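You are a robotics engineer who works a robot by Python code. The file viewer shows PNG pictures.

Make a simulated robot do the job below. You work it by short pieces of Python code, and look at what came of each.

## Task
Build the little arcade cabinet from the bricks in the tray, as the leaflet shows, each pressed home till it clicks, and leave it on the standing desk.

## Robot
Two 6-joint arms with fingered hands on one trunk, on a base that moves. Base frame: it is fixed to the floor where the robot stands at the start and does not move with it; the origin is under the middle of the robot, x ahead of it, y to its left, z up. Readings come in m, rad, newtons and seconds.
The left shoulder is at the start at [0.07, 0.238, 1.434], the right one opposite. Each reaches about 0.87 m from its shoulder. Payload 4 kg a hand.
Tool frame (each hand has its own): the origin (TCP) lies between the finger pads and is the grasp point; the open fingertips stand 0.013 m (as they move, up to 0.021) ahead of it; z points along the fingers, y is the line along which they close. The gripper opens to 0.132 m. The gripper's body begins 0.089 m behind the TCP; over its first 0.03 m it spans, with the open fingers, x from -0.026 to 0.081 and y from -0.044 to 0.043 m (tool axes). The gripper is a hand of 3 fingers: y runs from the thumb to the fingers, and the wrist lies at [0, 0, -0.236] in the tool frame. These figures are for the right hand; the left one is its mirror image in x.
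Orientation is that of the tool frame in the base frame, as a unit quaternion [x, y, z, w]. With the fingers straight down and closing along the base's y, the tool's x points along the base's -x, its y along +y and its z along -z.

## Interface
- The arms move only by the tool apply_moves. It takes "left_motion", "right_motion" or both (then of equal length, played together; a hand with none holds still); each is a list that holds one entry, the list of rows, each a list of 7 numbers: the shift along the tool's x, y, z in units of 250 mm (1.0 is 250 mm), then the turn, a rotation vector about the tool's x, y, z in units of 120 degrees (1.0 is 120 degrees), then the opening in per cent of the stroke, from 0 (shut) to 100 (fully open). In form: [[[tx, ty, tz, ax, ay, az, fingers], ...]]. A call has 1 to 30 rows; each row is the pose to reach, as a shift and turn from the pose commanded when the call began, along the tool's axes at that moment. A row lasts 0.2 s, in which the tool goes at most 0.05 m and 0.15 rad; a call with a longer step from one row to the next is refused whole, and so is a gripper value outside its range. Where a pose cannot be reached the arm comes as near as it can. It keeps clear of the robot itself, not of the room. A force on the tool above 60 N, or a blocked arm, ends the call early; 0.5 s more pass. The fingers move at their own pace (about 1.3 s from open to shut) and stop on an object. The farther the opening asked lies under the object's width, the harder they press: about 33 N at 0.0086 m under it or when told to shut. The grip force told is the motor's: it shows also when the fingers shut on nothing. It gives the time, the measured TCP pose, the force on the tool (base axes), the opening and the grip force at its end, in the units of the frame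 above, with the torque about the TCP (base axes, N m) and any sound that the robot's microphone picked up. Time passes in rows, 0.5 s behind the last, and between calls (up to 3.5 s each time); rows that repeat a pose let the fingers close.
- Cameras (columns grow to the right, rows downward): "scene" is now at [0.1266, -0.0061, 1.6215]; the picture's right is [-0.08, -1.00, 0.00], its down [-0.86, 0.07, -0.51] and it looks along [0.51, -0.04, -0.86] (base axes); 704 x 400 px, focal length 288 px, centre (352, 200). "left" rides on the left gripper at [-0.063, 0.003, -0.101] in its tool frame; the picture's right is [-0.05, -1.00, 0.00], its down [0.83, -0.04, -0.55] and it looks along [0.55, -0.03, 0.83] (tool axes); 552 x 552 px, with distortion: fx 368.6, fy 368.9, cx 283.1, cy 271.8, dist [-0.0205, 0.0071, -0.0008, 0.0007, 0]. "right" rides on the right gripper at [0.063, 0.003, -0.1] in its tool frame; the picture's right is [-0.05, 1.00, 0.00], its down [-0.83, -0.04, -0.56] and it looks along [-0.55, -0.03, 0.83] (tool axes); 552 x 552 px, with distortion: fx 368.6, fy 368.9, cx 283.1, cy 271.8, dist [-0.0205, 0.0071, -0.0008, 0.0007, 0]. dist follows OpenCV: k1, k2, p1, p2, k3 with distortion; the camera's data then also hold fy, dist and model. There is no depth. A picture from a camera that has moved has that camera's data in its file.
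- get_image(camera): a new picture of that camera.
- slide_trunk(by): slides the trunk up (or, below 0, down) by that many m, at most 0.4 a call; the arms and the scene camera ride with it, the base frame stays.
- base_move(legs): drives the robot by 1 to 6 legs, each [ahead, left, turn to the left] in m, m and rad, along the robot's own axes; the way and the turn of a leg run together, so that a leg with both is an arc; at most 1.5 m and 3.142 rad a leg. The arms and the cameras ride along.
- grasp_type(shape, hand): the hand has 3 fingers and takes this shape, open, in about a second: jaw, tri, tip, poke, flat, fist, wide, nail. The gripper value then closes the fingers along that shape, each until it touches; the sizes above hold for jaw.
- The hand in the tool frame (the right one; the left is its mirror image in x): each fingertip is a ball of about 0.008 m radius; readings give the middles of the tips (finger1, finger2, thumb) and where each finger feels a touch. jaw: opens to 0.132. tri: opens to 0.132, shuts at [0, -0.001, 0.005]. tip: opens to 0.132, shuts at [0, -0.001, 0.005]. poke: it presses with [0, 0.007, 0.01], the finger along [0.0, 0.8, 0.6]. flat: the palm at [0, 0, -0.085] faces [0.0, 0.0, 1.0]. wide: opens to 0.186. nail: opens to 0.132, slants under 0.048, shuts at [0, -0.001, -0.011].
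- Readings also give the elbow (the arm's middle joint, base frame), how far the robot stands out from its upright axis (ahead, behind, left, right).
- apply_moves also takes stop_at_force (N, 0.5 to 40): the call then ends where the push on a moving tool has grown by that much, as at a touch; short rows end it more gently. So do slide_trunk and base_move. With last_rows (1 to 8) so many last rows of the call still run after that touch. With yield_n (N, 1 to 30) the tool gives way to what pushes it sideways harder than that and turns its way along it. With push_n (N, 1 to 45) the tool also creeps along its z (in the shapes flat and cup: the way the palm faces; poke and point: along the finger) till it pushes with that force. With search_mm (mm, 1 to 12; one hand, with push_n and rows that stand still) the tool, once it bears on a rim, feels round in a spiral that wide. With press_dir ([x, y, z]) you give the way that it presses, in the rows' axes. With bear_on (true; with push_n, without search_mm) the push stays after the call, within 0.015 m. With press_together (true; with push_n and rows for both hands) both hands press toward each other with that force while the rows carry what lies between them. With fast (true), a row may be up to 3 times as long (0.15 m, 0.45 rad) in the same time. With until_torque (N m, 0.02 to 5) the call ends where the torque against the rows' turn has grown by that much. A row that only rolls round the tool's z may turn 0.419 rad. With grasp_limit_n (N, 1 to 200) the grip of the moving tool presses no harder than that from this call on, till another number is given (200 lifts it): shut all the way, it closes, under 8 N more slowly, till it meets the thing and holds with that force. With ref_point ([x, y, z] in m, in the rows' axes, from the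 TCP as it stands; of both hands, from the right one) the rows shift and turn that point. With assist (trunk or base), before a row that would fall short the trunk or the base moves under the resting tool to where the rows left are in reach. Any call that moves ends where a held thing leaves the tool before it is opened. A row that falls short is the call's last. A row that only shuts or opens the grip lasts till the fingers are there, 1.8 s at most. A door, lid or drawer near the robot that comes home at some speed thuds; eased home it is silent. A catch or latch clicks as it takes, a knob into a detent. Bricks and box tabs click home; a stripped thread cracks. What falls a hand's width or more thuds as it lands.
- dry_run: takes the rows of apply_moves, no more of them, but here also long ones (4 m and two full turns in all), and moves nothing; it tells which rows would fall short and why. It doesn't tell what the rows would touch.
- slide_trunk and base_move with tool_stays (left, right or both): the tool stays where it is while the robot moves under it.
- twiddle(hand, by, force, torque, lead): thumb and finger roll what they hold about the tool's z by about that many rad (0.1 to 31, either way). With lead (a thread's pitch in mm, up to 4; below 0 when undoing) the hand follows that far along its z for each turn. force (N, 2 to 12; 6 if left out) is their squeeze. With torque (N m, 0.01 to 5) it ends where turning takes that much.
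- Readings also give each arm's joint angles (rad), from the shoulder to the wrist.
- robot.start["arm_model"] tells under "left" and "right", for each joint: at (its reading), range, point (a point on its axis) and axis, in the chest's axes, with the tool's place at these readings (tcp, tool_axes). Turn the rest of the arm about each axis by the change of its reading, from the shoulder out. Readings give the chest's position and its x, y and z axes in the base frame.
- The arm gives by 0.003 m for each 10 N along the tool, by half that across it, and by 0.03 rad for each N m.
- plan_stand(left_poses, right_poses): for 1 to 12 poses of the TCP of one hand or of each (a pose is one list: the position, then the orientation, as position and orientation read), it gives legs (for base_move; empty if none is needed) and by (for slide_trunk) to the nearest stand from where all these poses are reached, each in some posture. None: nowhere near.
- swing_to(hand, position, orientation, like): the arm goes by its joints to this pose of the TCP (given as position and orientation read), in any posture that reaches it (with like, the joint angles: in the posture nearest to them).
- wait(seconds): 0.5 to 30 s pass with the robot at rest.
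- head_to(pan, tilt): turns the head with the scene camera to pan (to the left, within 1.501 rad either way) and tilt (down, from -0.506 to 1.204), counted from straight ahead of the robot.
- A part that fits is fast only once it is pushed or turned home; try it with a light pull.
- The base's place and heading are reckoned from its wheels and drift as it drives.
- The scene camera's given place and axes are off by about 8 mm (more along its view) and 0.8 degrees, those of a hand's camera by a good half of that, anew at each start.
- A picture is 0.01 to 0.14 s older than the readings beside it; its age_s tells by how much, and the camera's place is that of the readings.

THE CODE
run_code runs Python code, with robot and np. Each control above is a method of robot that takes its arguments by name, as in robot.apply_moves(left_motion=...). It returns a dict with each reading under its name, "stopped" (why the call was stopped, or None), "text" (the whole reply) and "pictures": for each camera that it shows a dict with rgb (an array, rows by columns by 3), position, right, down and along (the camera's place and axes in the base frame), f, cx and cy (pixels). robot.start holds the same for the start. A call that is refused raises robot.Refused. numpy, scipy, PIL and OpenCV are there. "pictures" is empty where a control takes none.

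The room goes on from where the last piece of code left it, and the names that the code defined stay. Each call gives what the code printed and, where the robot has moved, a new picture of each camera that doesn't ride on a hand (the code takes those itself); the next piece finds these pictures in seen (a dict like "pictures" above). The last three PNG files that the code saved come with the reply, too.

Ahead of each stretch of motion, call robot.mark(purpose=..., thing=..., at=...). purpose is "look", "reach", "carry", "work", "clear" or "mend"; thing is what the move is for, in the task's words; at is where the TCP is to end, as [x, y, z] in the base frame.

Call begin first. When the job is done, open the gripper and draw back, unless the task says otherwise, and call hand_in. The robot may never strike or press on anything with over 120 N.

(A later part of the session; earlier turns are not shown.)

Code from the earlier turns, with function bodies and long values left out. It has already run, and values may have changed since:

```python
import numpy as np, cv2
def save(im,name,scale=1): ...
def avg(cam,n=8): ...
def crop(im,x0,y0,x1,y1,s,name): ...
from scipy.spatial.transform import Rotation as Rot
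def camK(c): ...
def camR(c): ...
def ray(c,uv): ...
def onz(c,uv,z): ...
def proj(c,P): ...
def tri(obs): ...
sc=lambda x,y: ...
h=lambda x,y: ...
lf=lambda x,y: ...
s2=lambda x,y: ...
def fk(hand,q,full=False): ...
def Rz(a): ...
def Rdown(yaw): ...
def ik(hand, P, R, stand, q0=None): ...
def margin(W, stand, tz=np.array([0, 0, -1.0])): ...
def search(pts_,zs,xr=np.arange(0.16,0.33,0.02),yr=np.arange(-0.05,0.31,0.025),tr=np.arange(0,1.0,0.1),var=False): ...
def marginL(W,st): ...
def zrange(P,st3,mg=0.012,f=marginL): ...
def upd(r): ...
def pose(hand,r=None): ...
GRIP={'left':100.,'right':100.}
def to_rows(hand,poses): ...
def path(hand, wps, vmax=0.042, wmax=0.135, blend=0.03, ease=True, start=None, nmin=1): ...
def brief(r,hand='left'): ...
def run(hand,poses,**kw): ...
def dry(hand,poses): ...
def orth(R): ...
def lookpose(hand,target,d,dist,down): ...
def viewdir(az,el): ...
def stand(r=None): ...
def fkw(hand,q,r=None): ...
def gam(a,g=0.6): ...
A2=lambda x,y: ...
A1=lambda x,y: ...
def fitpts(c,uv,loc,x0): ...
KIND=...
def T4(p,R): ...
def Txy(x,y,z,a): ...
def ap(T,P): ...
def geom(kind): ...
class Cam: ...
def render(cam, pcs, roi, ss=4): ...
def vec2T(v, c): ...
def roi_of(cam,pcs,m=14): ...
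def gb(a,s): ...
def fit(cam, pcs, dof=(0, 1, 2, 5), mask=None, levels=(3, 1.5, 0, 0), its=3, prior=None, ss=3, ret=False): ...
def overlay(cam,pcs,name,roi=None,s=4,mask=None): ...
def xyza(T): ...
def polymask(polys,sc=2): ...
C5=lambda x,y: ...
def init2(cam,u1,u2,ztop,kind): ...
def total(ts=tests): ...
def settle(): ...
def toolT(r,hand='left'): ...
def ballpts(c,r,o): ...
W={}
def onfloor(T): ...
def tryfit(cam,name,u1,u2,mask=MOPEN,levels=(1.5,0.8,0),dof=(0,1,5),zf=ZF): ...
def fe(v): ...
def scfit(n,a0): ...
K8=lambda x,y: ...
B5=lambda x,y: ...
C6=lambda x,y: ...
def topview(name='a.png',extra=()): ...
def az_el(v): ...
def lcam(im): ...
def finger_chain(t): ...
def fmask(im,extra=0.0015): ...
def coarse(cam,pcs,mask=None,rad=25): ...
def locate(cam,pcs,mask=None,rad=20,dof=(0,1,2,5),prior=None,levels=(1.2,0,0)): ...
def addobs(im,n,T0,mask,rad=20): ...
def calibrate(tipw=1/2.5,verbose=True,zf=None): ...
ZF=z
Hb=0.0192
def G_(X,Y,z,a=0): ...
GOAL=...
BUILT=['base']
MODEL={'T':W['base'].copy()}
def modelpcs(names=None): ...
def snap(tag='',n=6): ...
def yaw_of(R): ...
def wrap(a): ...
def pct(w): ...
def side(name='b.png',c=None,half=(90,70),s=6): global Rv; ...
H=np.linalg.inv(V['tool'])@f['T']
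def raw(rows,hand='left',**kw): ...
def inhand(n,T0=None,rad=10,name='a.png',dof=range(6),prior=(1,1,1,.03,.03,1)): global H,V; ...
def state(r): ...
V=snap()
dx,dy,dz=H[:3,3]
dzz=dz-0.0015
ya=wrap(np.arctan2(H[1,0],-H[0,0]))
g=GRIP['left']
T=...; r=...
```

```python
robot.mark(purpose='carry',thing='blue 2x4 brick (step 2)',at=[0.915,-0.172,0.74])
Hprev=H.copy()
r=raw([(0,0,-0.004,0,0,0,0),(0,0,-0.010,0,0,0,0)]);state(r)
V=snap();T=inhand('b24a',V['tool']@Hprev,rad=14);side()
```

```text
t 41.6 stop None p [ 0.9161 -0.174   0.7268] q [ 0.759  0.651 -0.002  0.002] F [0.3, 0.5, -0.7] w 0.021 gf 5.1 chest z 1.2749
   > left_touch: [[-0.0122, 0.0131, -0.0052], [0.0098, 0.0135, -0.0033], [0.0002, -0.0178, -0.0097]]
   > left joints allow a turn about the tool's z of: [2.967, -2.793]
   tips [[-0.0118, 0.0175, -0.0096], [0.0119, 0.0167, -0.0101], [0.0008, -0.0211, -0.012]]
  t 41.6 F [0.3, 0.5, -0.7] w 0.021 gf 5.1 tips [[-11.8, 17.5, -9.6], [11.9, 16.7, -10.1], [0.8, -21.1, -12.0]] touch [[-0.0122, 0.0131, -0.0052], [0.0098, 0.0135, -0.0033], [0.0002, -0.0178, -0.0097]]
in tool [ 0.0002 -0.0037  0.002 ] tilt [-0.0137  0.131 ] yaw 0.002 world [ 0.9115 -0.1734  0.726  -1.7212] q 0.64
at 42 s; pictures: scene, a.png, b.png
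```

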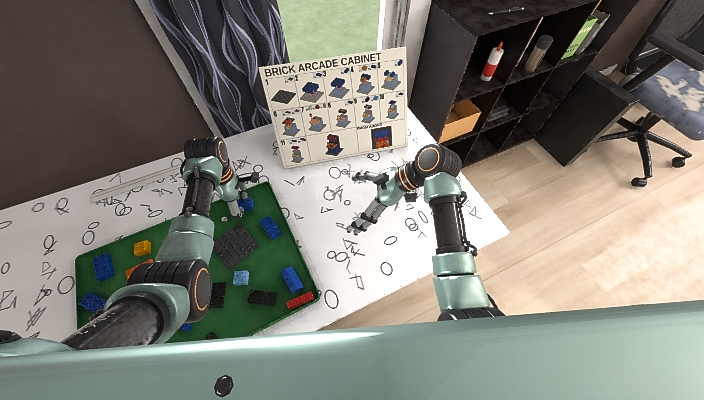

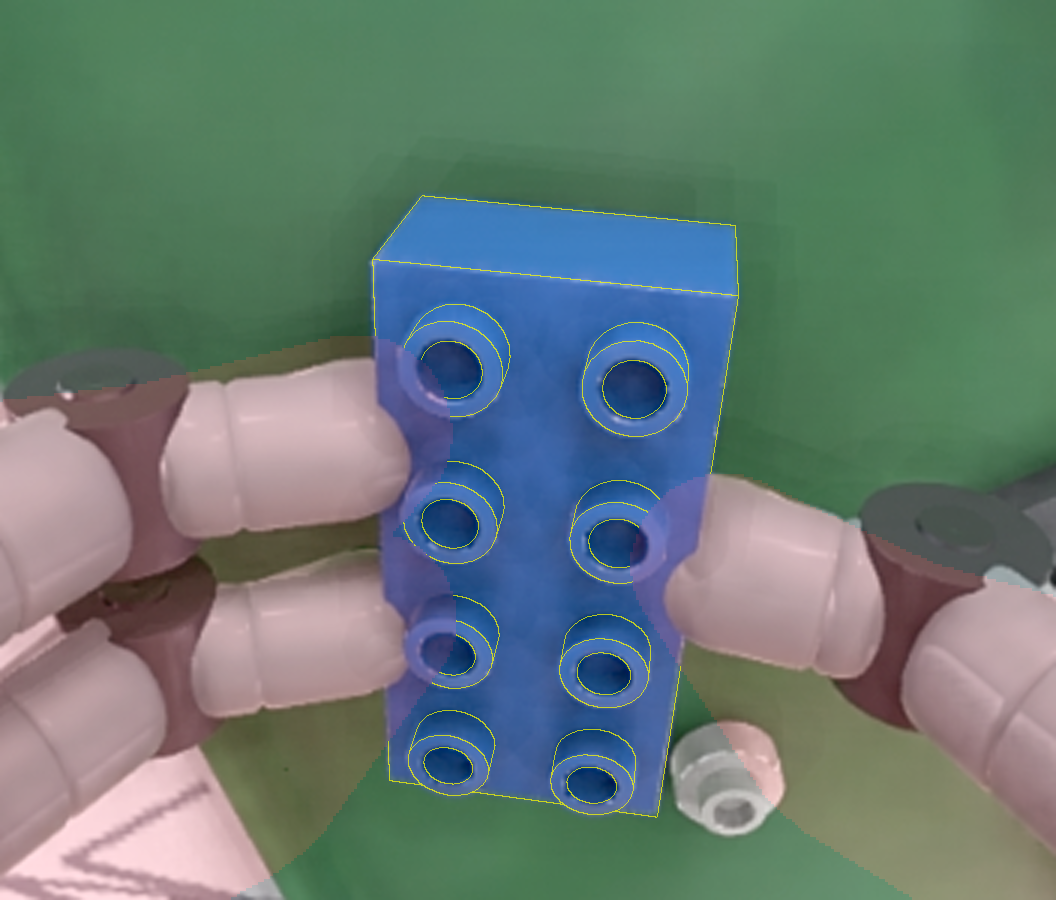

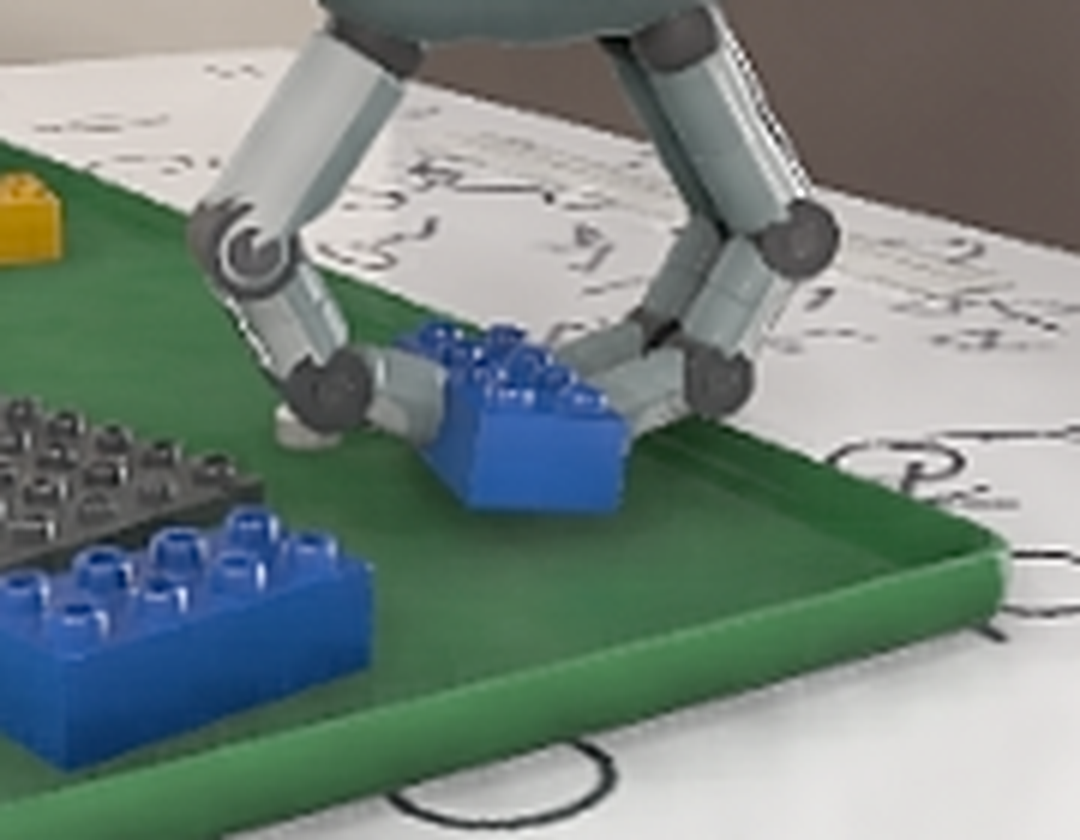

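```python
def up(dz): return T4([0,0,dz],np.eye(3))
def goalT(n,Tcur):
    # the goal pose of piece n, in the flip that is nearest to pose Tcur
    G=MODEL['T']@GOAL[n];k=KIND[n]
    angs=(0,) if k=='slope' else (0,np.pi/2,np.pi,-np.pi/2) if k=='b22' else (0,np.pi)
    if k in('rb','rp'): return Txy(*G[:3,3],xyza(Tcur)[3])
    return max((G@Txy(0,0,0,a) for a in angs),key=lambda g:np.trace(g[:3,:3].T@Tcur[:3,:3]))
def wp(T,g=None): return (T[:3,3],T[:3,:3],GRIP['left'] if g is None else g)
def piecemask(cam,pcs,grow=4):
    lab=render(cam,pcs,(0,0,552,552),1);return ~(cv2.dilate((lab>0).astype(np.uint8),np.ones((2*grow+1,2*grow+1),np.uint8))>0)
def finger_chain(t):
    t=np.array(t,float);s=np.sign(t[1]) if abs(t[1])>1e-4 else 1;y=abs(t[1])
    sl=np.radians(np.interp(y,[0.008,0.034,0.075],[40 if abs(t[0])>0.005 else 25,30 if abs(t[0])>0.005 else 12,-5]))
    u=np.clip((0.002-t[2])/0.012,0,1);sl=sl*(1-u)+u*np.radians(66)
    j3=np.array([y+0.023*np.sin(sl),t[2]-0.023*np.cos(sl)]);b=np.array([0.030,-0.088]);d=j3-b;D=np.linalg.norm(d)
    l1,l2=0.048,0.031
    if D>=l1+l2: j2=b+d*l1/(l1+l2)
    else:
        aa=(D*D+l1*l1-l2*l2)/(2*D);hh=np.sqrt(max(l1*l1-aa*aa,0));u=d/D;j2=b+u*aa+np.array([u[1],-u[0]])*hh
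    return [t]+[np.array([t[0],s*p[0],p[1]]) for p in (j3,j2,b)]
def measure(n,rad=10,mrad=8,name='a.png',Hp_=None,mdof=(0,1,2,5),pr=(1,1,1,.1,.1,1)):
    global V,H,TP
    V=snap(n+' hover');c=lcam(V);mk=fmask(V);k=KIND[n]
    dof=range(6) if k not in('rb','rp') else (0,1,2,3,4)
    f=locate(c,[(k,V['tool']@(H if Hp_ is None else Hp_))],mk,rad,dof=dof,prior=pr,levels=(2,1,0,0));TP=f['T'];H=np.linalg.inv(V['tool'])@TP
    print('held: in tool',H[:3,3],'tilt',H[:2,2],'q',round(float(f['q']),2),'sig',f['sig'])
    m2=mk&piecemask(c,[(k,TP)])
    g=locate(c,modelpcs(),m2,mrad,dof=mdof,prior=[.003,.003,.0015,1,1,.03]);MODEL['T']=g['D']@MODEL['T']
    print('model',xyza(MODEL['T']),'moved',g['D'][:3,3]+(g['D'][:3,:3]-np.eye(3))@MODEL['T'][:3,3],'q',round(float(g['q']),2),'sig',g['sig'])
    G=goalT(n,TP);E=np.linalg.inv(G)@TP
    print('piece vs goal mm',np.round(E[:3,3]*1000,2),'rot',Rot.from_matrix(E[:3,:3]).as_rotvec())
    if name: overlay(c,modelpcs()+[(k,TP)],name,roi=(60,20,500,420),s=3,mask=mk)
    return G
G=goalT('b24a',Txy(0,0,0,-1.2));Hi=np.linalg.inv(H)
p0,R0_=pose('left');Tt=up(0.016)@G@Hi
ps=path('left',[(p0+[-0.005,0.003,0.018],R0_,0),wp(up(0.008)@Tt,0),wp(Tt,0)],vmax=0.025,wmax=0.12,blend=0.012)
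robot.mark(purpose='carry',thing='blue 2x4 brick (step 2)',at=[float(x) for x in Tt[:3,3]])
r=run('left',ps);state(r)
G=measure('b24a');side()
```

```text
t 43.6 stop None p [ 0.8205 -0.1252  0.7388] q [0.548 0.834 0.052 0.043] F [-0.4, -0.2, -0.1] w 0.0208 gf 5.2 chest z 1.2749
   > left_touch: [[-0.0128, 0.0132, -0.005], [0.0098, 0.0129, -0.0048], [0.0004, -0.0183, -0.0114]]
   > left joints allow a turn about the tool's z of: [3.665, -2.269]
  t 43.6 F [-0.4, -0.2, -0.1] w 0.0208 gf 5.2 tips [[-11.8, 17.5, -9.6], [11.9, 16.7, -10.1], [0.8, -21.1, -12.0]] touch [[-0.0128, 0.0132, -0.005], [0.0098, 0.0129, -0.0048], [0.0004, -0.0183, -0.0114]]
held: in tool [ 0.0002 -0.0036  0.0021] tilt [-0.0157  0.1287] q 0.61 sig [0.     0.     0.     0.0009 0.0014 0.0006]
model [ 0.8011 -0.1325  0.7182 -1.1611] moved [-0.0005  0.0012  0.0015] q 0.63 sig [0.     0.     0.     0.0002]
piece vs goal mm [-0.38  0.81 13.41] rot [ 0.0034 -0.0004 -0.0033]
at 44 s; pictures: scene, a.png, b.png
```

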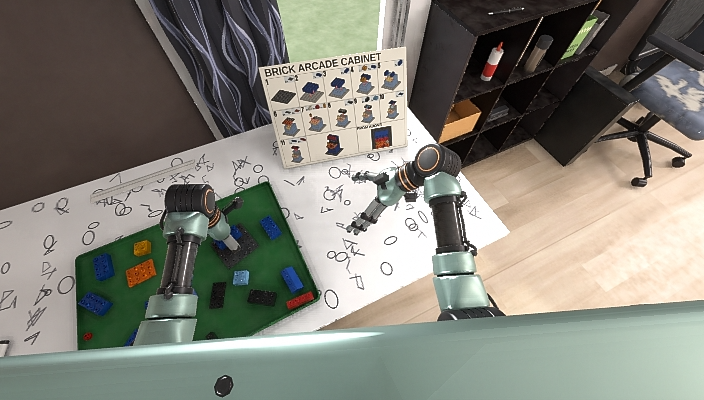

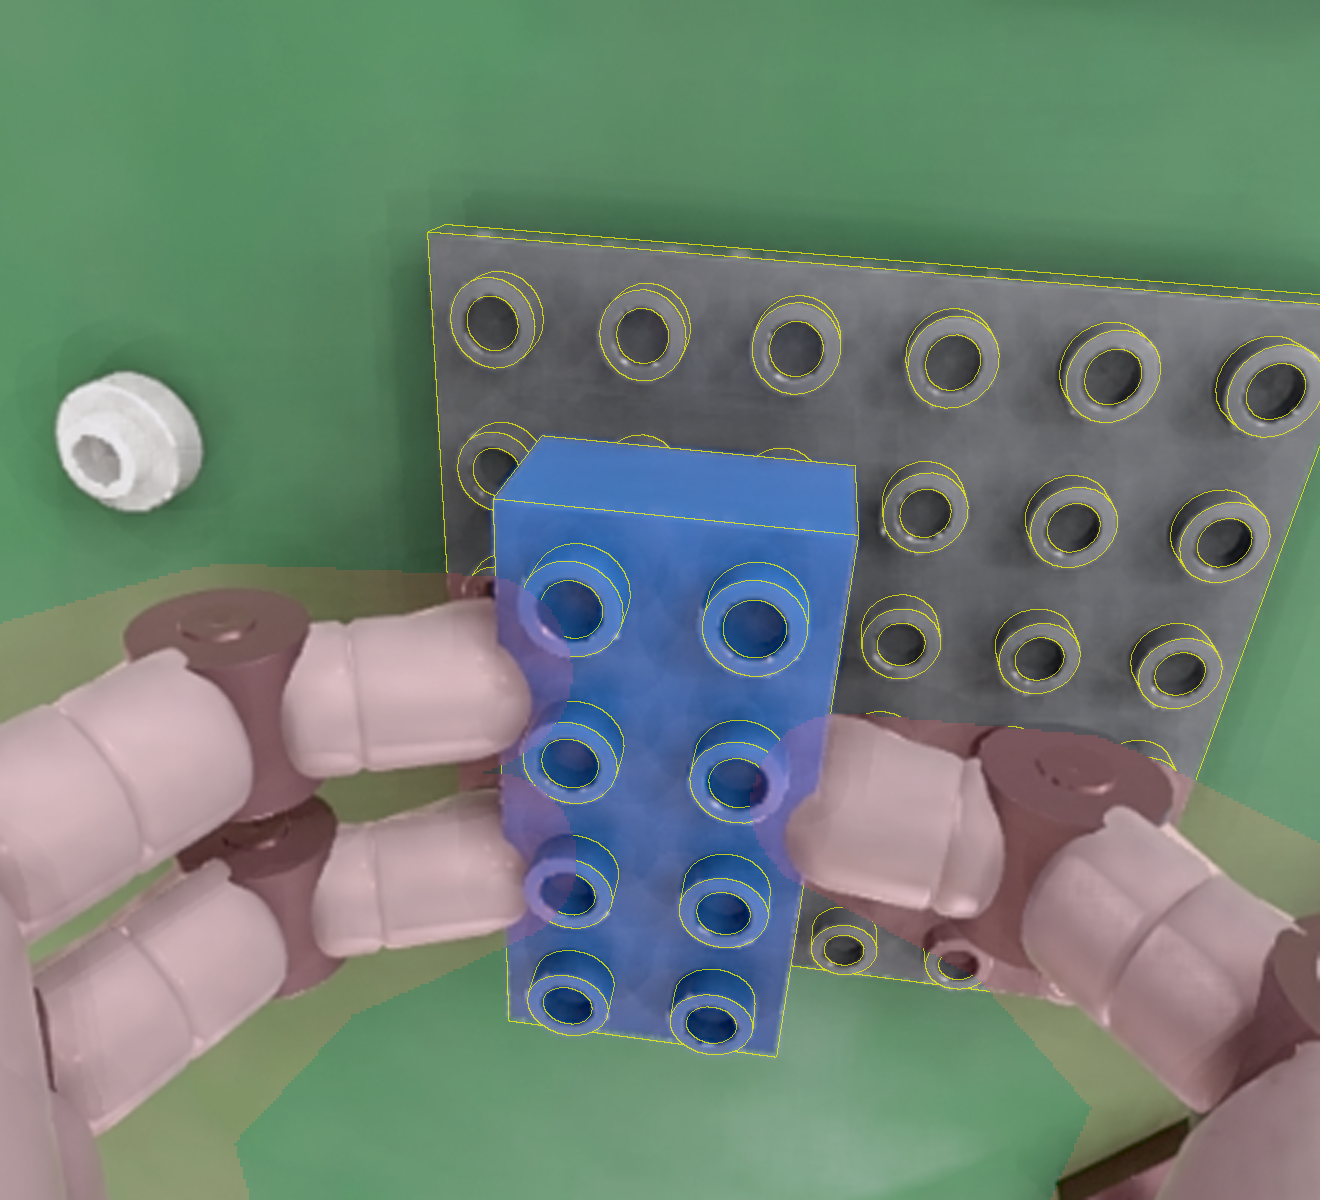

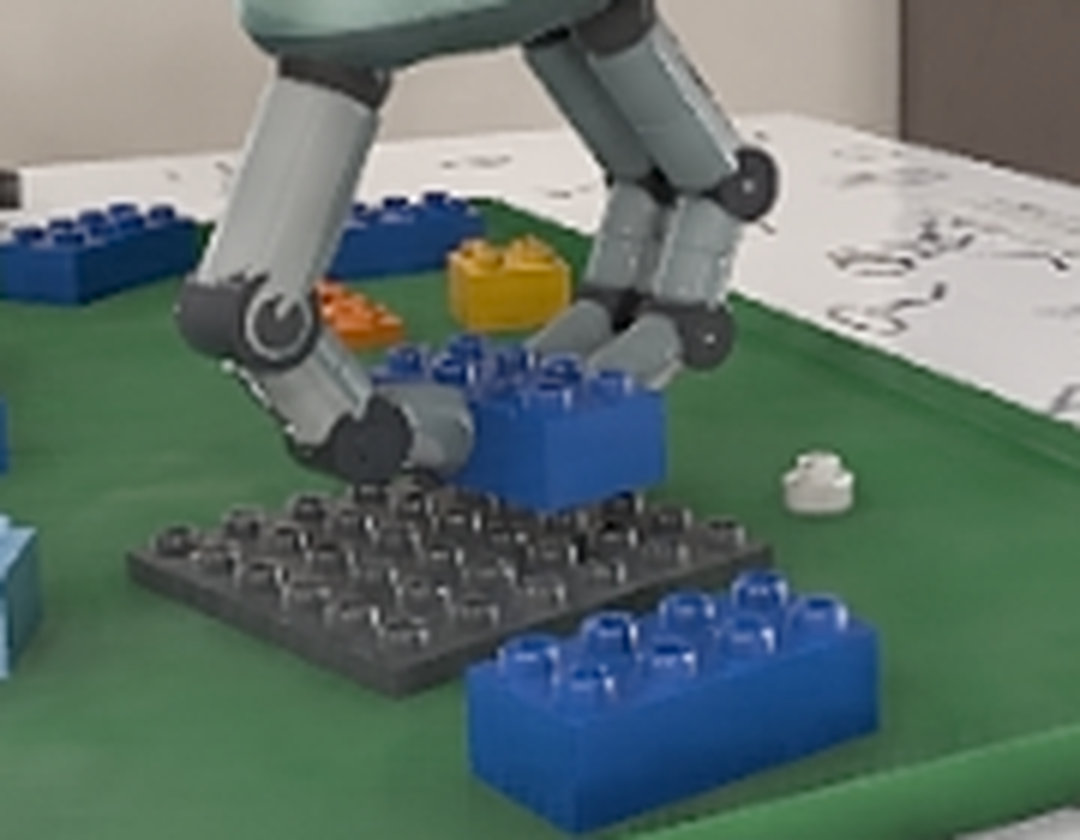

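```python
def lower(G,zs,force=3,off=(0,0,0),**kw):
    Hi=np.linalg.inv(H);O=T4(off,np.eye(3))
    ps=[wp(up(z)@G@O@Hi) for z in zs]
    r=run('left',ps,**({'stop_at_force':force} if force else {}),**kw);state(r);return r
robot.mark(purpose='carry',thing='blue 2x4 brick (step 2)',at=[float(x) for x in (G@np.linalg.inv(H))[:3,3]])
r=lower(G,[0.010,0.007,0.005,0.0035,0.002,0.001,0.0],3)
G=measure('b24a',rad=4,mrad=0);side()
```

```text
t 45.2 stop None p [ 0.8212 -0.127   0.7277] q [0.549 0.833 0.053 0.043] F [0.3, 0.0, 1.7] w 0.0219 gf 4.9 chest z 1.2731
   > left joints allow a turn about the tool's z of: [3.665, -2.269]
  t 45.2 F [0.3, 0.0, 1.7] w 0.0219 gf 4.9 tips [[-11.8, 18.1, -9.8], [12.3, 18.5, -11.6], [0.8, -21.1, -12.0]] touch None
held: in tool [ 0.0003 -0.0034  0.0023] tilt [-0.02    0.1478] q 0.62 sig [0.     0.     0.     0.0008 0.0013 0.0005]
model [ 0.8017 -0.1329  0.7177 -1.1668] moved [ 0.0006 -0.0004 -0.0005] q -0.03 sig [0.     0.     0.0001 0.0006]
piece vs goal mm [1.51 0.41 1.63] rot [-0.0127  0.0034  0.004 ]
at 46 s; pictures: scene, a.png, b.png
```

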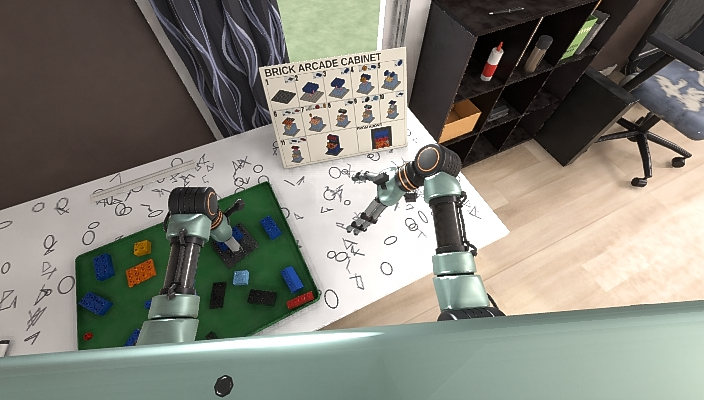

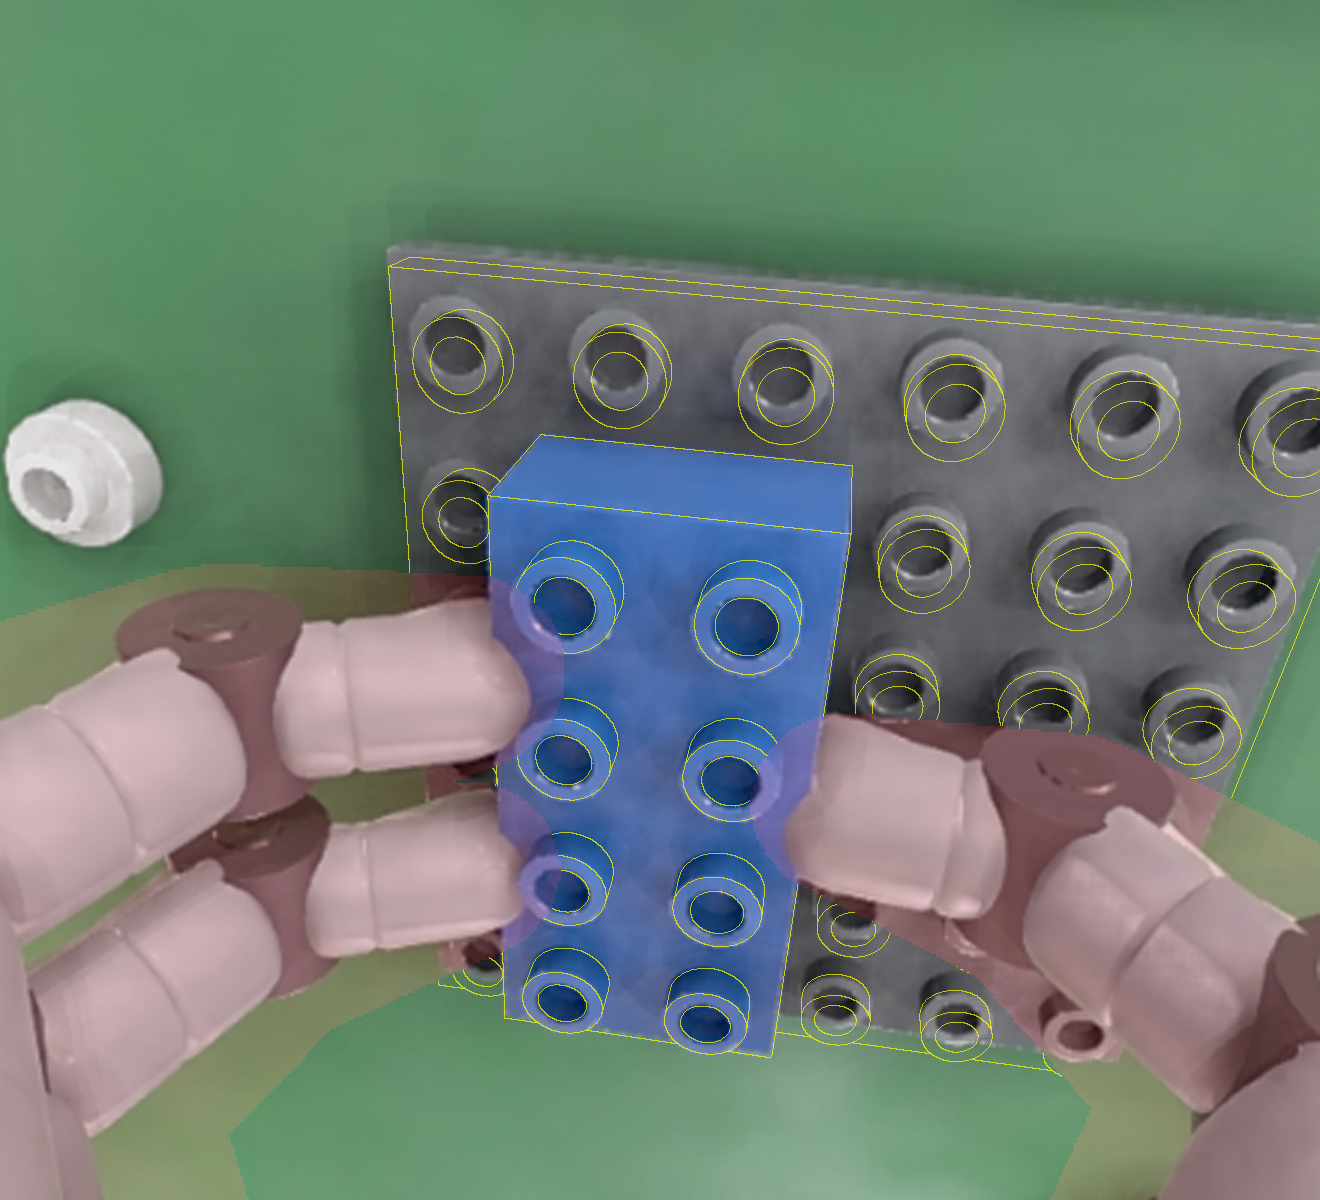

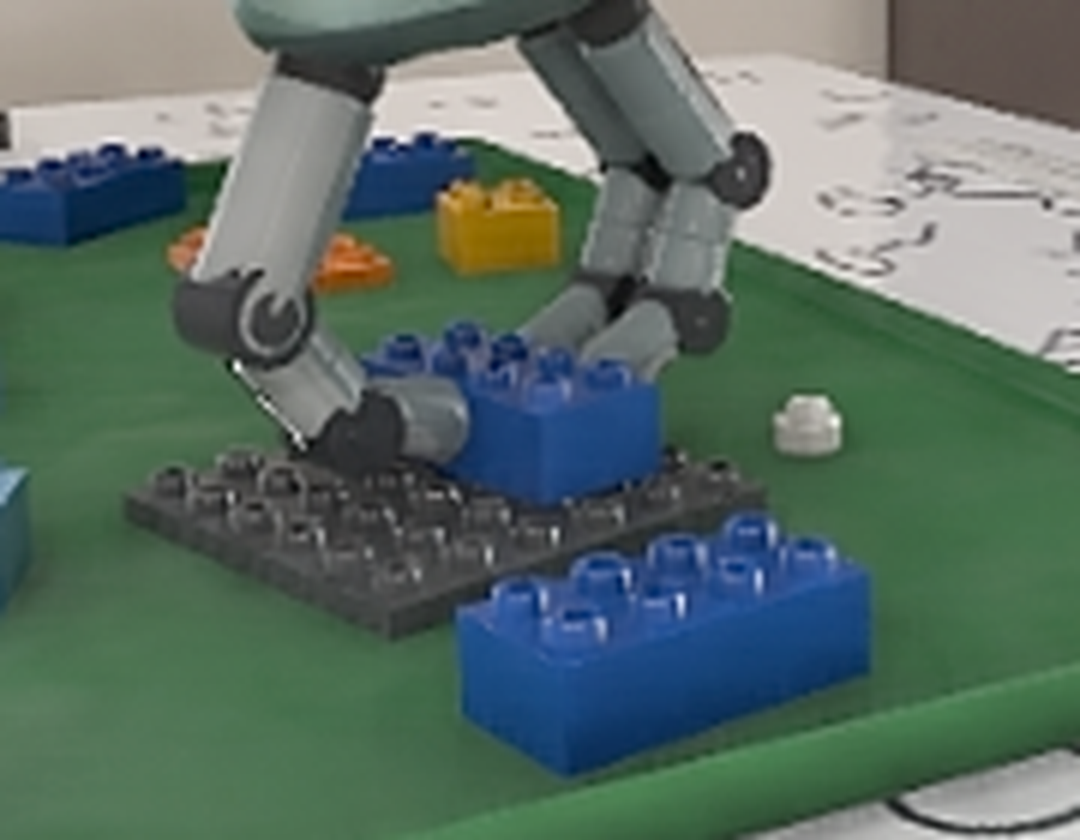

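```python
G=measure('b24a',rad=4,mrad=10)
```

```text
held: in tool [ 0.0003 -0.0034  0.0023] tilt [-0.0202  0.1472] q 0.62 sig [0.     0.     0.     0.0008 0.0014 0.0005]
model [ 0.8028 -0.1346  0.7166 -1.1624] moved [ 0.0011 -0.0017 -0.0011] q 0.6 sig [0.     0.     0.     0.0002]
piece vs goal mm [-0.48  0.08  2.75] rot [-0.0121  0.0036 -0.0005]
at 46 s; pictures: a.png
```

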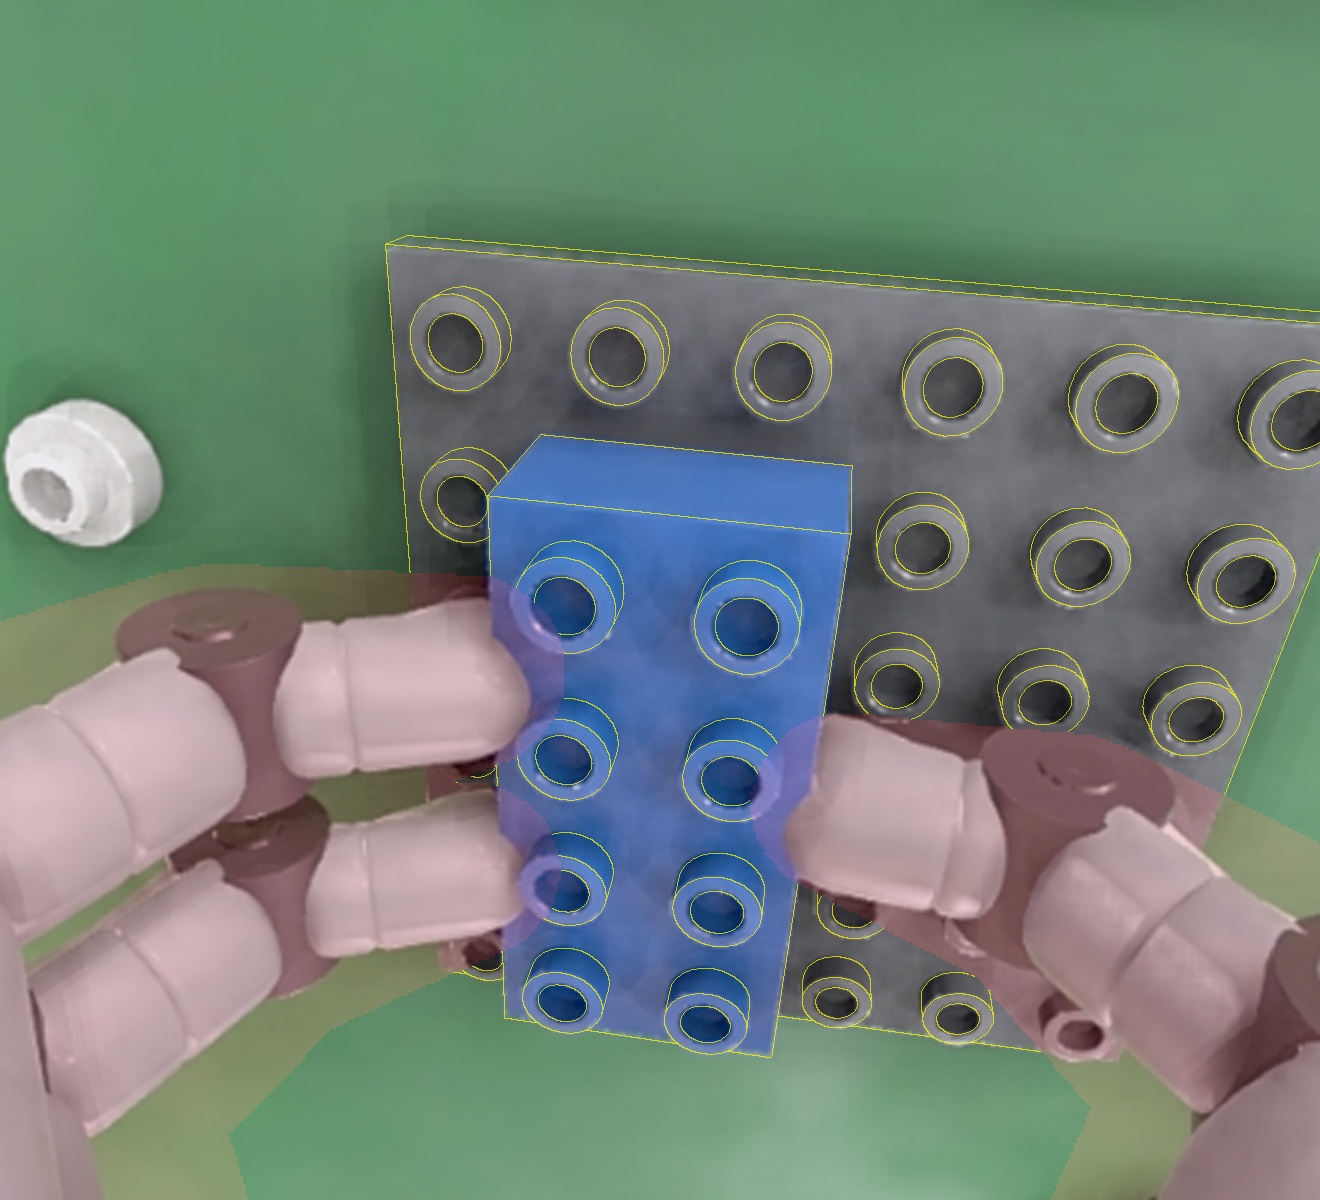

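```python
def push(n,rows=6,**kw):
    R=pose('left')[1];d=[float(x) for x in R.T@np.array([0,0,-1.])]
    r=raw([(0,0,0,0,0,0,GRIP['left'])]*rows,push_n=n,press_dir=d,**kw);state(r);return r
robot.mark(purpose='work',thing='blue 2x4 brick (step 2)',at=[float(x) for x in pose('left')[0]-[0,0,0.003]])
r=push(15)
G=measure('b24a',rad=10,mrad=12);side()
```

```text
t 47.1 stop None p [ 0.8225 -0.1277  0.7198] q [0.549 0.833 0.052 0.042] F [2.8, 2.6, 9.1] w 0.0212 gf 5.0 chest z 1.2731
   > left_mean force: [1.85, 1.31, 8.11]
   > left_touch: [[-0.0109, 0.0152, -0.0036], [0.0112, 0.0147, -0.005], [0.0001, -0.0186, -0.0121]]
   > right_mean force: [-0.15, -0.21, 0.0]
   > left joints allow a turn about the tool's z of: [3.665, -2.269]
   tips [[-0.0125, 0.0185, -0.0116], [0.0123, 0.0185, -0.0116], [0.0002, -0.0211, -0.0132]]
  t 47.1 F [2.8, 2.6, 9.1] w 0.0212 gf 5.0 tips [[-12.5, 18.5, -11.6], [12.3, 18.5, -11.6], [0.2, -21.1, -13.2]] touch [[-0.0109, 0.0152, -0.0036], [0.0112, 0.0147, -0.005], [0.0001, -0.0186, -0.0121]]
held: in tool [-0.001  -0.0035  0.0035] tilt [-0.1032  0.1001] q 0.03 sig [0.     0.0001 0.0001 0.0029 0.0048 0.0016]
model [ 0.8038 -0.1331  0.7165 -1.1666] moved [ 0.001   0.0016 -0.0001] q 0.55 sig [0.     0.     0.     0.0002]
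piece vs goal mm [ 0.67 -0.15 -6.51] rot [ 0.0318  0.0868 -0.0023]
at 47 s; pictures: scene, a.png, b.png
```

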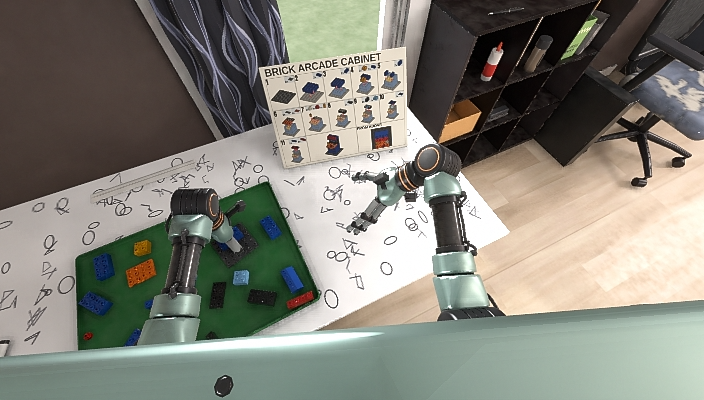

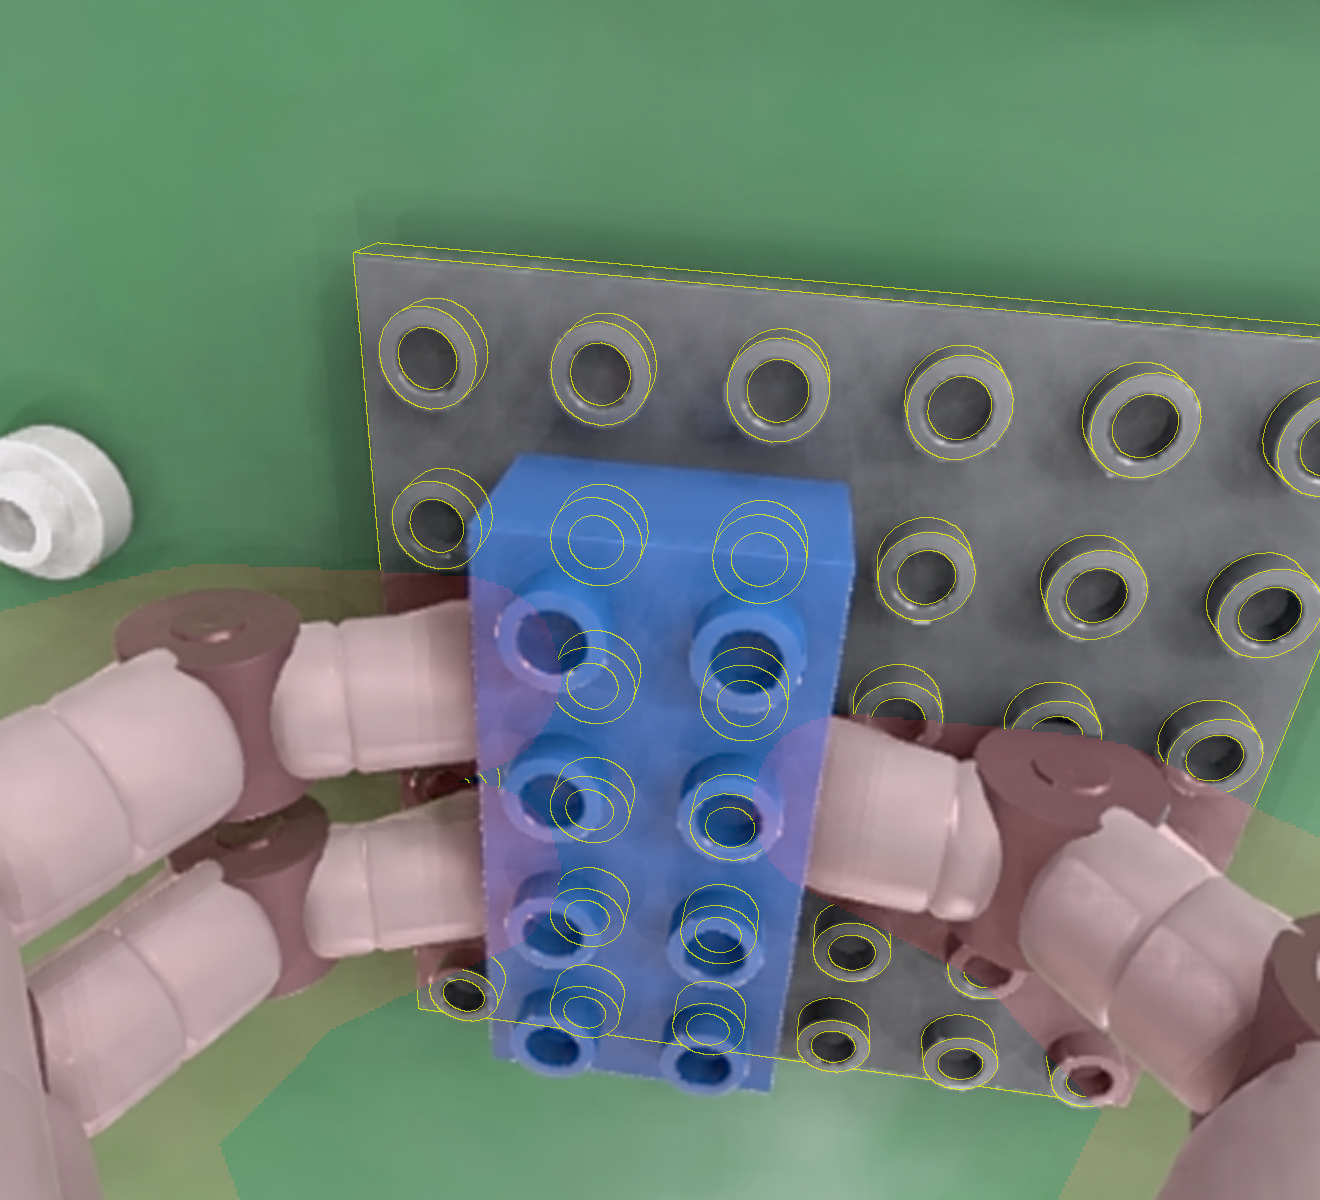

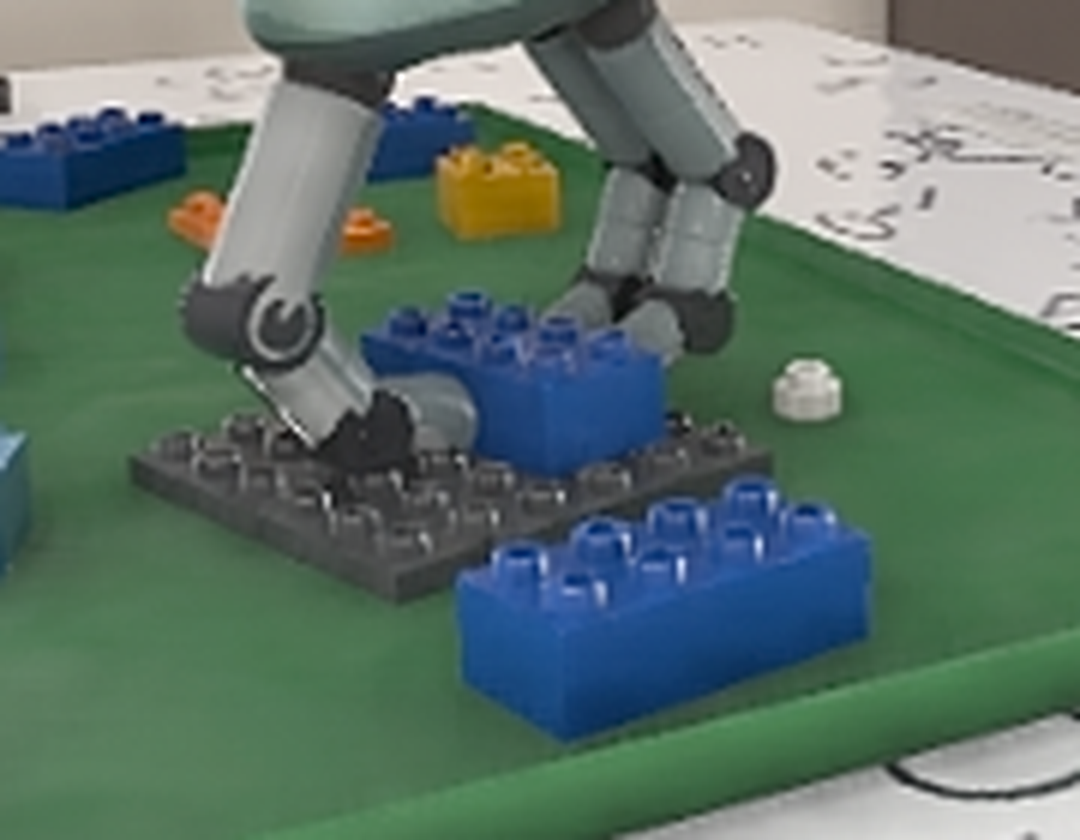

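```python
def check(n,rad=10,mrad=12,name='a.png',z=0.002,dof=range(6),T0=None,roi=(60,20,500,420)):
    # pose of a piece that stands on the model, against its goal
    global V,TP
    V=snap(n+' check');c=lcam(V);mk=fmask(V);k=KIND[n]
    guess=up(z)@goalT(n,TP) if T0 is None else T0
    g=locate(c,modelpcs([b for b in BUILT if b!=n]),mk&piecemask(c,[(k,guess)],10),mrad,prior=[.003,.003,.0015,1,1,.03]);MODEL['T']=g['D']@MODEL['T']
    if k in('rb','rp'): dof=tuple(d for d in dof if d!=5)
    f=locate(c,[(k,g['D']@guess)],mk,rad,dof=dof,prior=[.003,.003,.003,.05,.05,.05]);TP=f['T']
    E=np.linalg.inv(goalT(n,TP))@TP
    print('model',xyza(MODEL['T']),'q',round(float(g['q']),2),'| piece vs goal mm',np.round(E[:3,3]*1000,2),'rot',Rot.from_matrix(E[:3,:3]).as_rotvec(),'q',round(float(f['q']),2))
    if name: overlay(c,modelpcs([b for b in BUILT if b!=n])+[(k,TP)],name,roi=roi,s=3,mask=mk)
    return E
E=check('b24a',name=None)
G=goalT('b24a',TP);p0,R0_=pose('left');Rt=Rdown(xyza(G)[3]);top=ap(G,[0,0,Hb+0.004+0.003])
go=pct(0.044)
ps=[(p0+[0,0,0.003],R0_,go),(p0+[0,0,0.005],R0_,go)]
GRIP['left']=go
ps+=path('left',[(top+[0,0,0.008],Rt,go)],start=(p0+[0,0,0.005],R0_),vmax=0.015,wmax=0.05)
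ps+=[(top+[0,0,0.008],Rt,pct(0.009))]
robot.mark(purpose='work',thing='blue 2x4 brick (step 2)',at=[float(x) for x in top])
r=run('left',ps);state(r)
E=check('b24a');side()
```

```text
model [ 0.8038 -0.1331  0.7165 -1.1668] q 0.59 | piece vs goal mm [-0.51  0.16  1.16] rot [ 0.0224 -0.0032  0.0011] q 0.59
t 50.3 stop None p [ 0.8198 -0.1278  0.7516] q [ 0.55   0.835 -0.001 -0.002] F [0.0, 0.2, 0.2] w 0.01 gf 0.0 chest z 1.273
   > left joints allow a turn about the tool's z of: [3.665, -2.269]
  t 50.3 F [0.0, 0.2, 0.2] w 0.01 gf 0.0 tips [[-11.7, 11.5, -11.3], [12.3, 11.4, -11.9], [0.6, -13.4, -13.3]] touch None
model [ 0.8027 -0.1391  0.7156 -1.168 ] q -0.01 | piece vs goal mm [-0.63  3.81  0.46] rot [0.0604 0.0122 0.0488] q -0.03
at 50 s; pictures: scene, a.png, b.png
```

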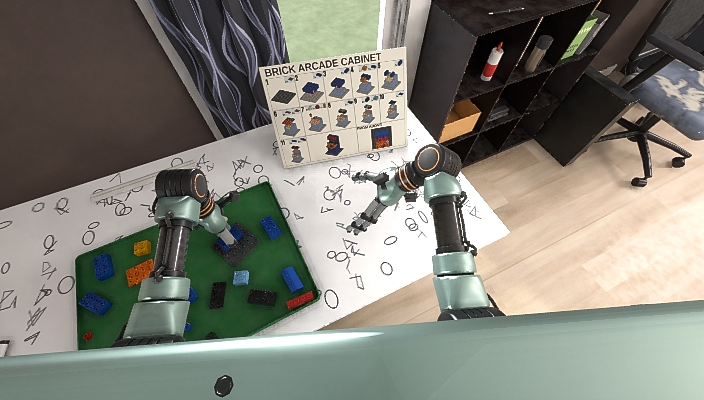

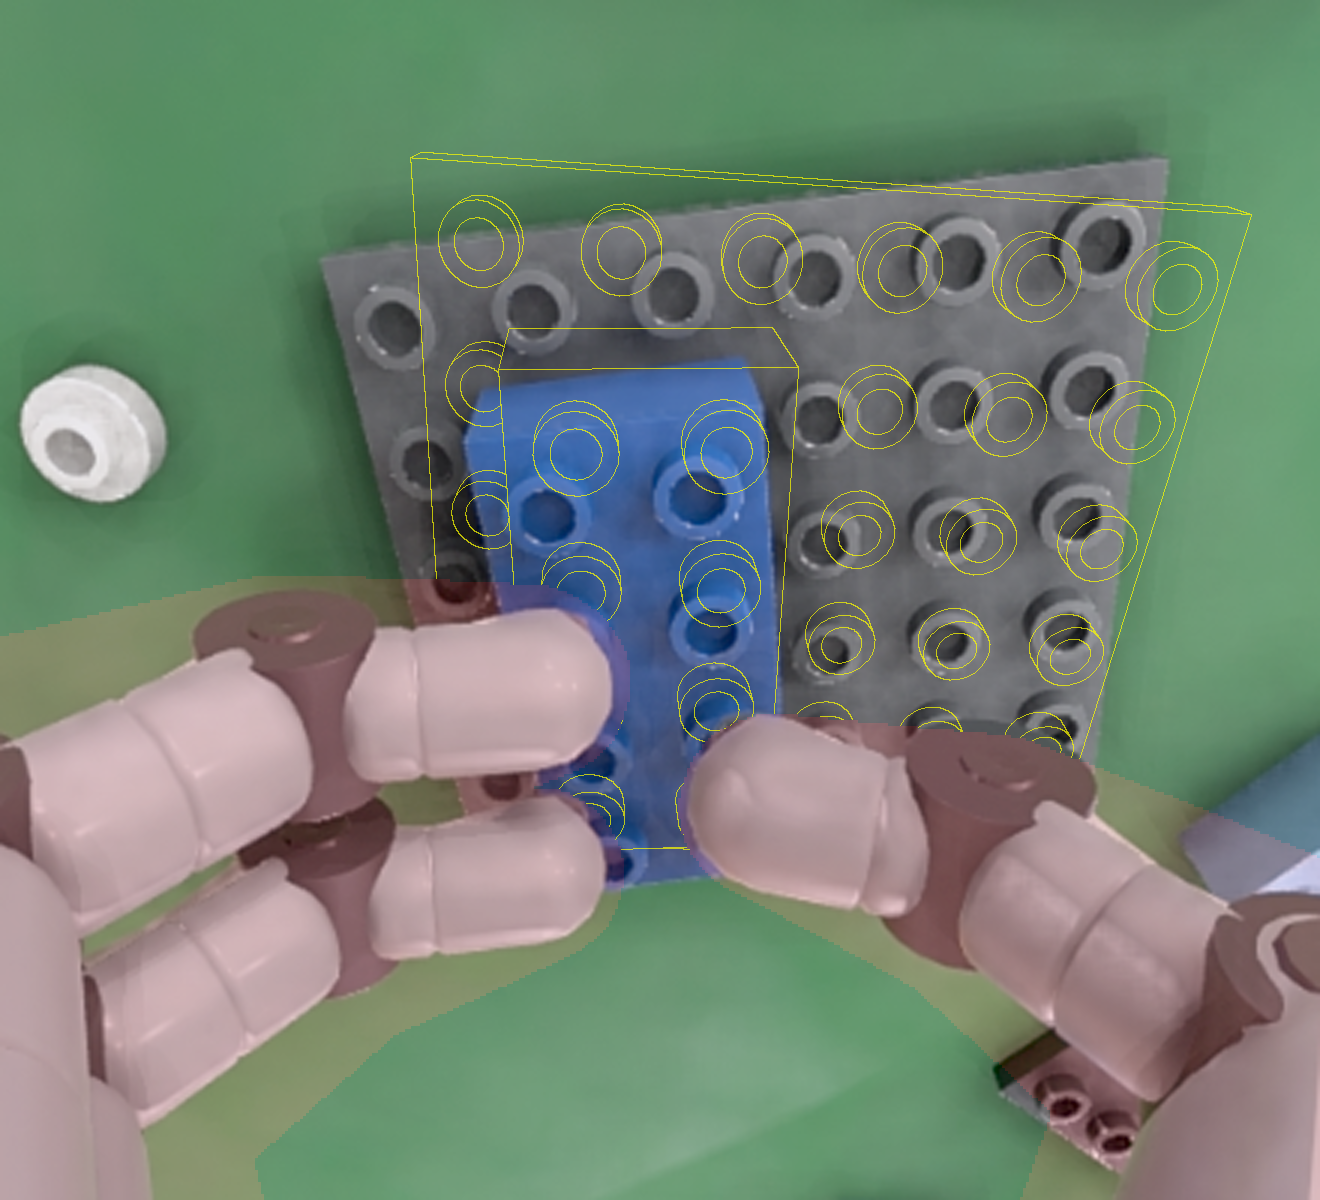

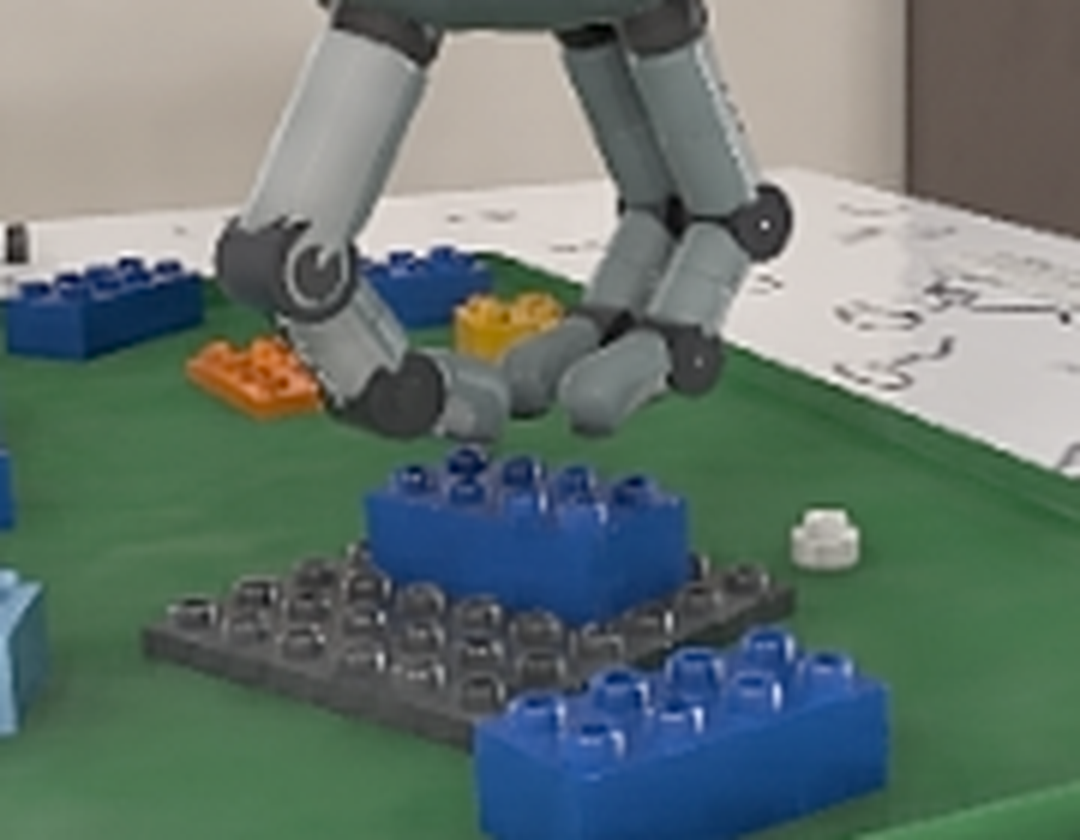

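```python
def relocate(cam,pcs,mask,angs=np.radians(np.arange(-18,19,3)),rad=30):
    c=pcs[0][1][:3,3];best=(-1,None)
    for a in angs:
        D0=vec2T(np.array([0,0,0,0,0,a]),c);D,s=coarse(cam,[(k,D0@T) for k,T in pcs],mask,rad)
        if s>best[0]: best=(s,D@D0)
    return best[1]
MODEL['T']=Txy(0.8038,-0.1331,0.7165,-1.1668)
c=lcam(V);mk=fmask(V)
D=relocate(c,modelpcs(['base','b24a']),mk);MODEL['T']=D@MODEL['T'];print(xyza(MODEL['T']))
TP=MODEL['T']@GOAL['b24a']
E=check('b24a',z=0.001)
```

```text
[ 0.8044 -0.1361  0.7165 -1.0097]
model [ 0.8052 -0.1362  0.7179 -1.0011] q 0.68 | piece vs goal mm [-0.44  0.19  1.17] rot [ 0.0444 -0.0056  0.0042] q 0.59
at 50 s; pictures: a.png
```

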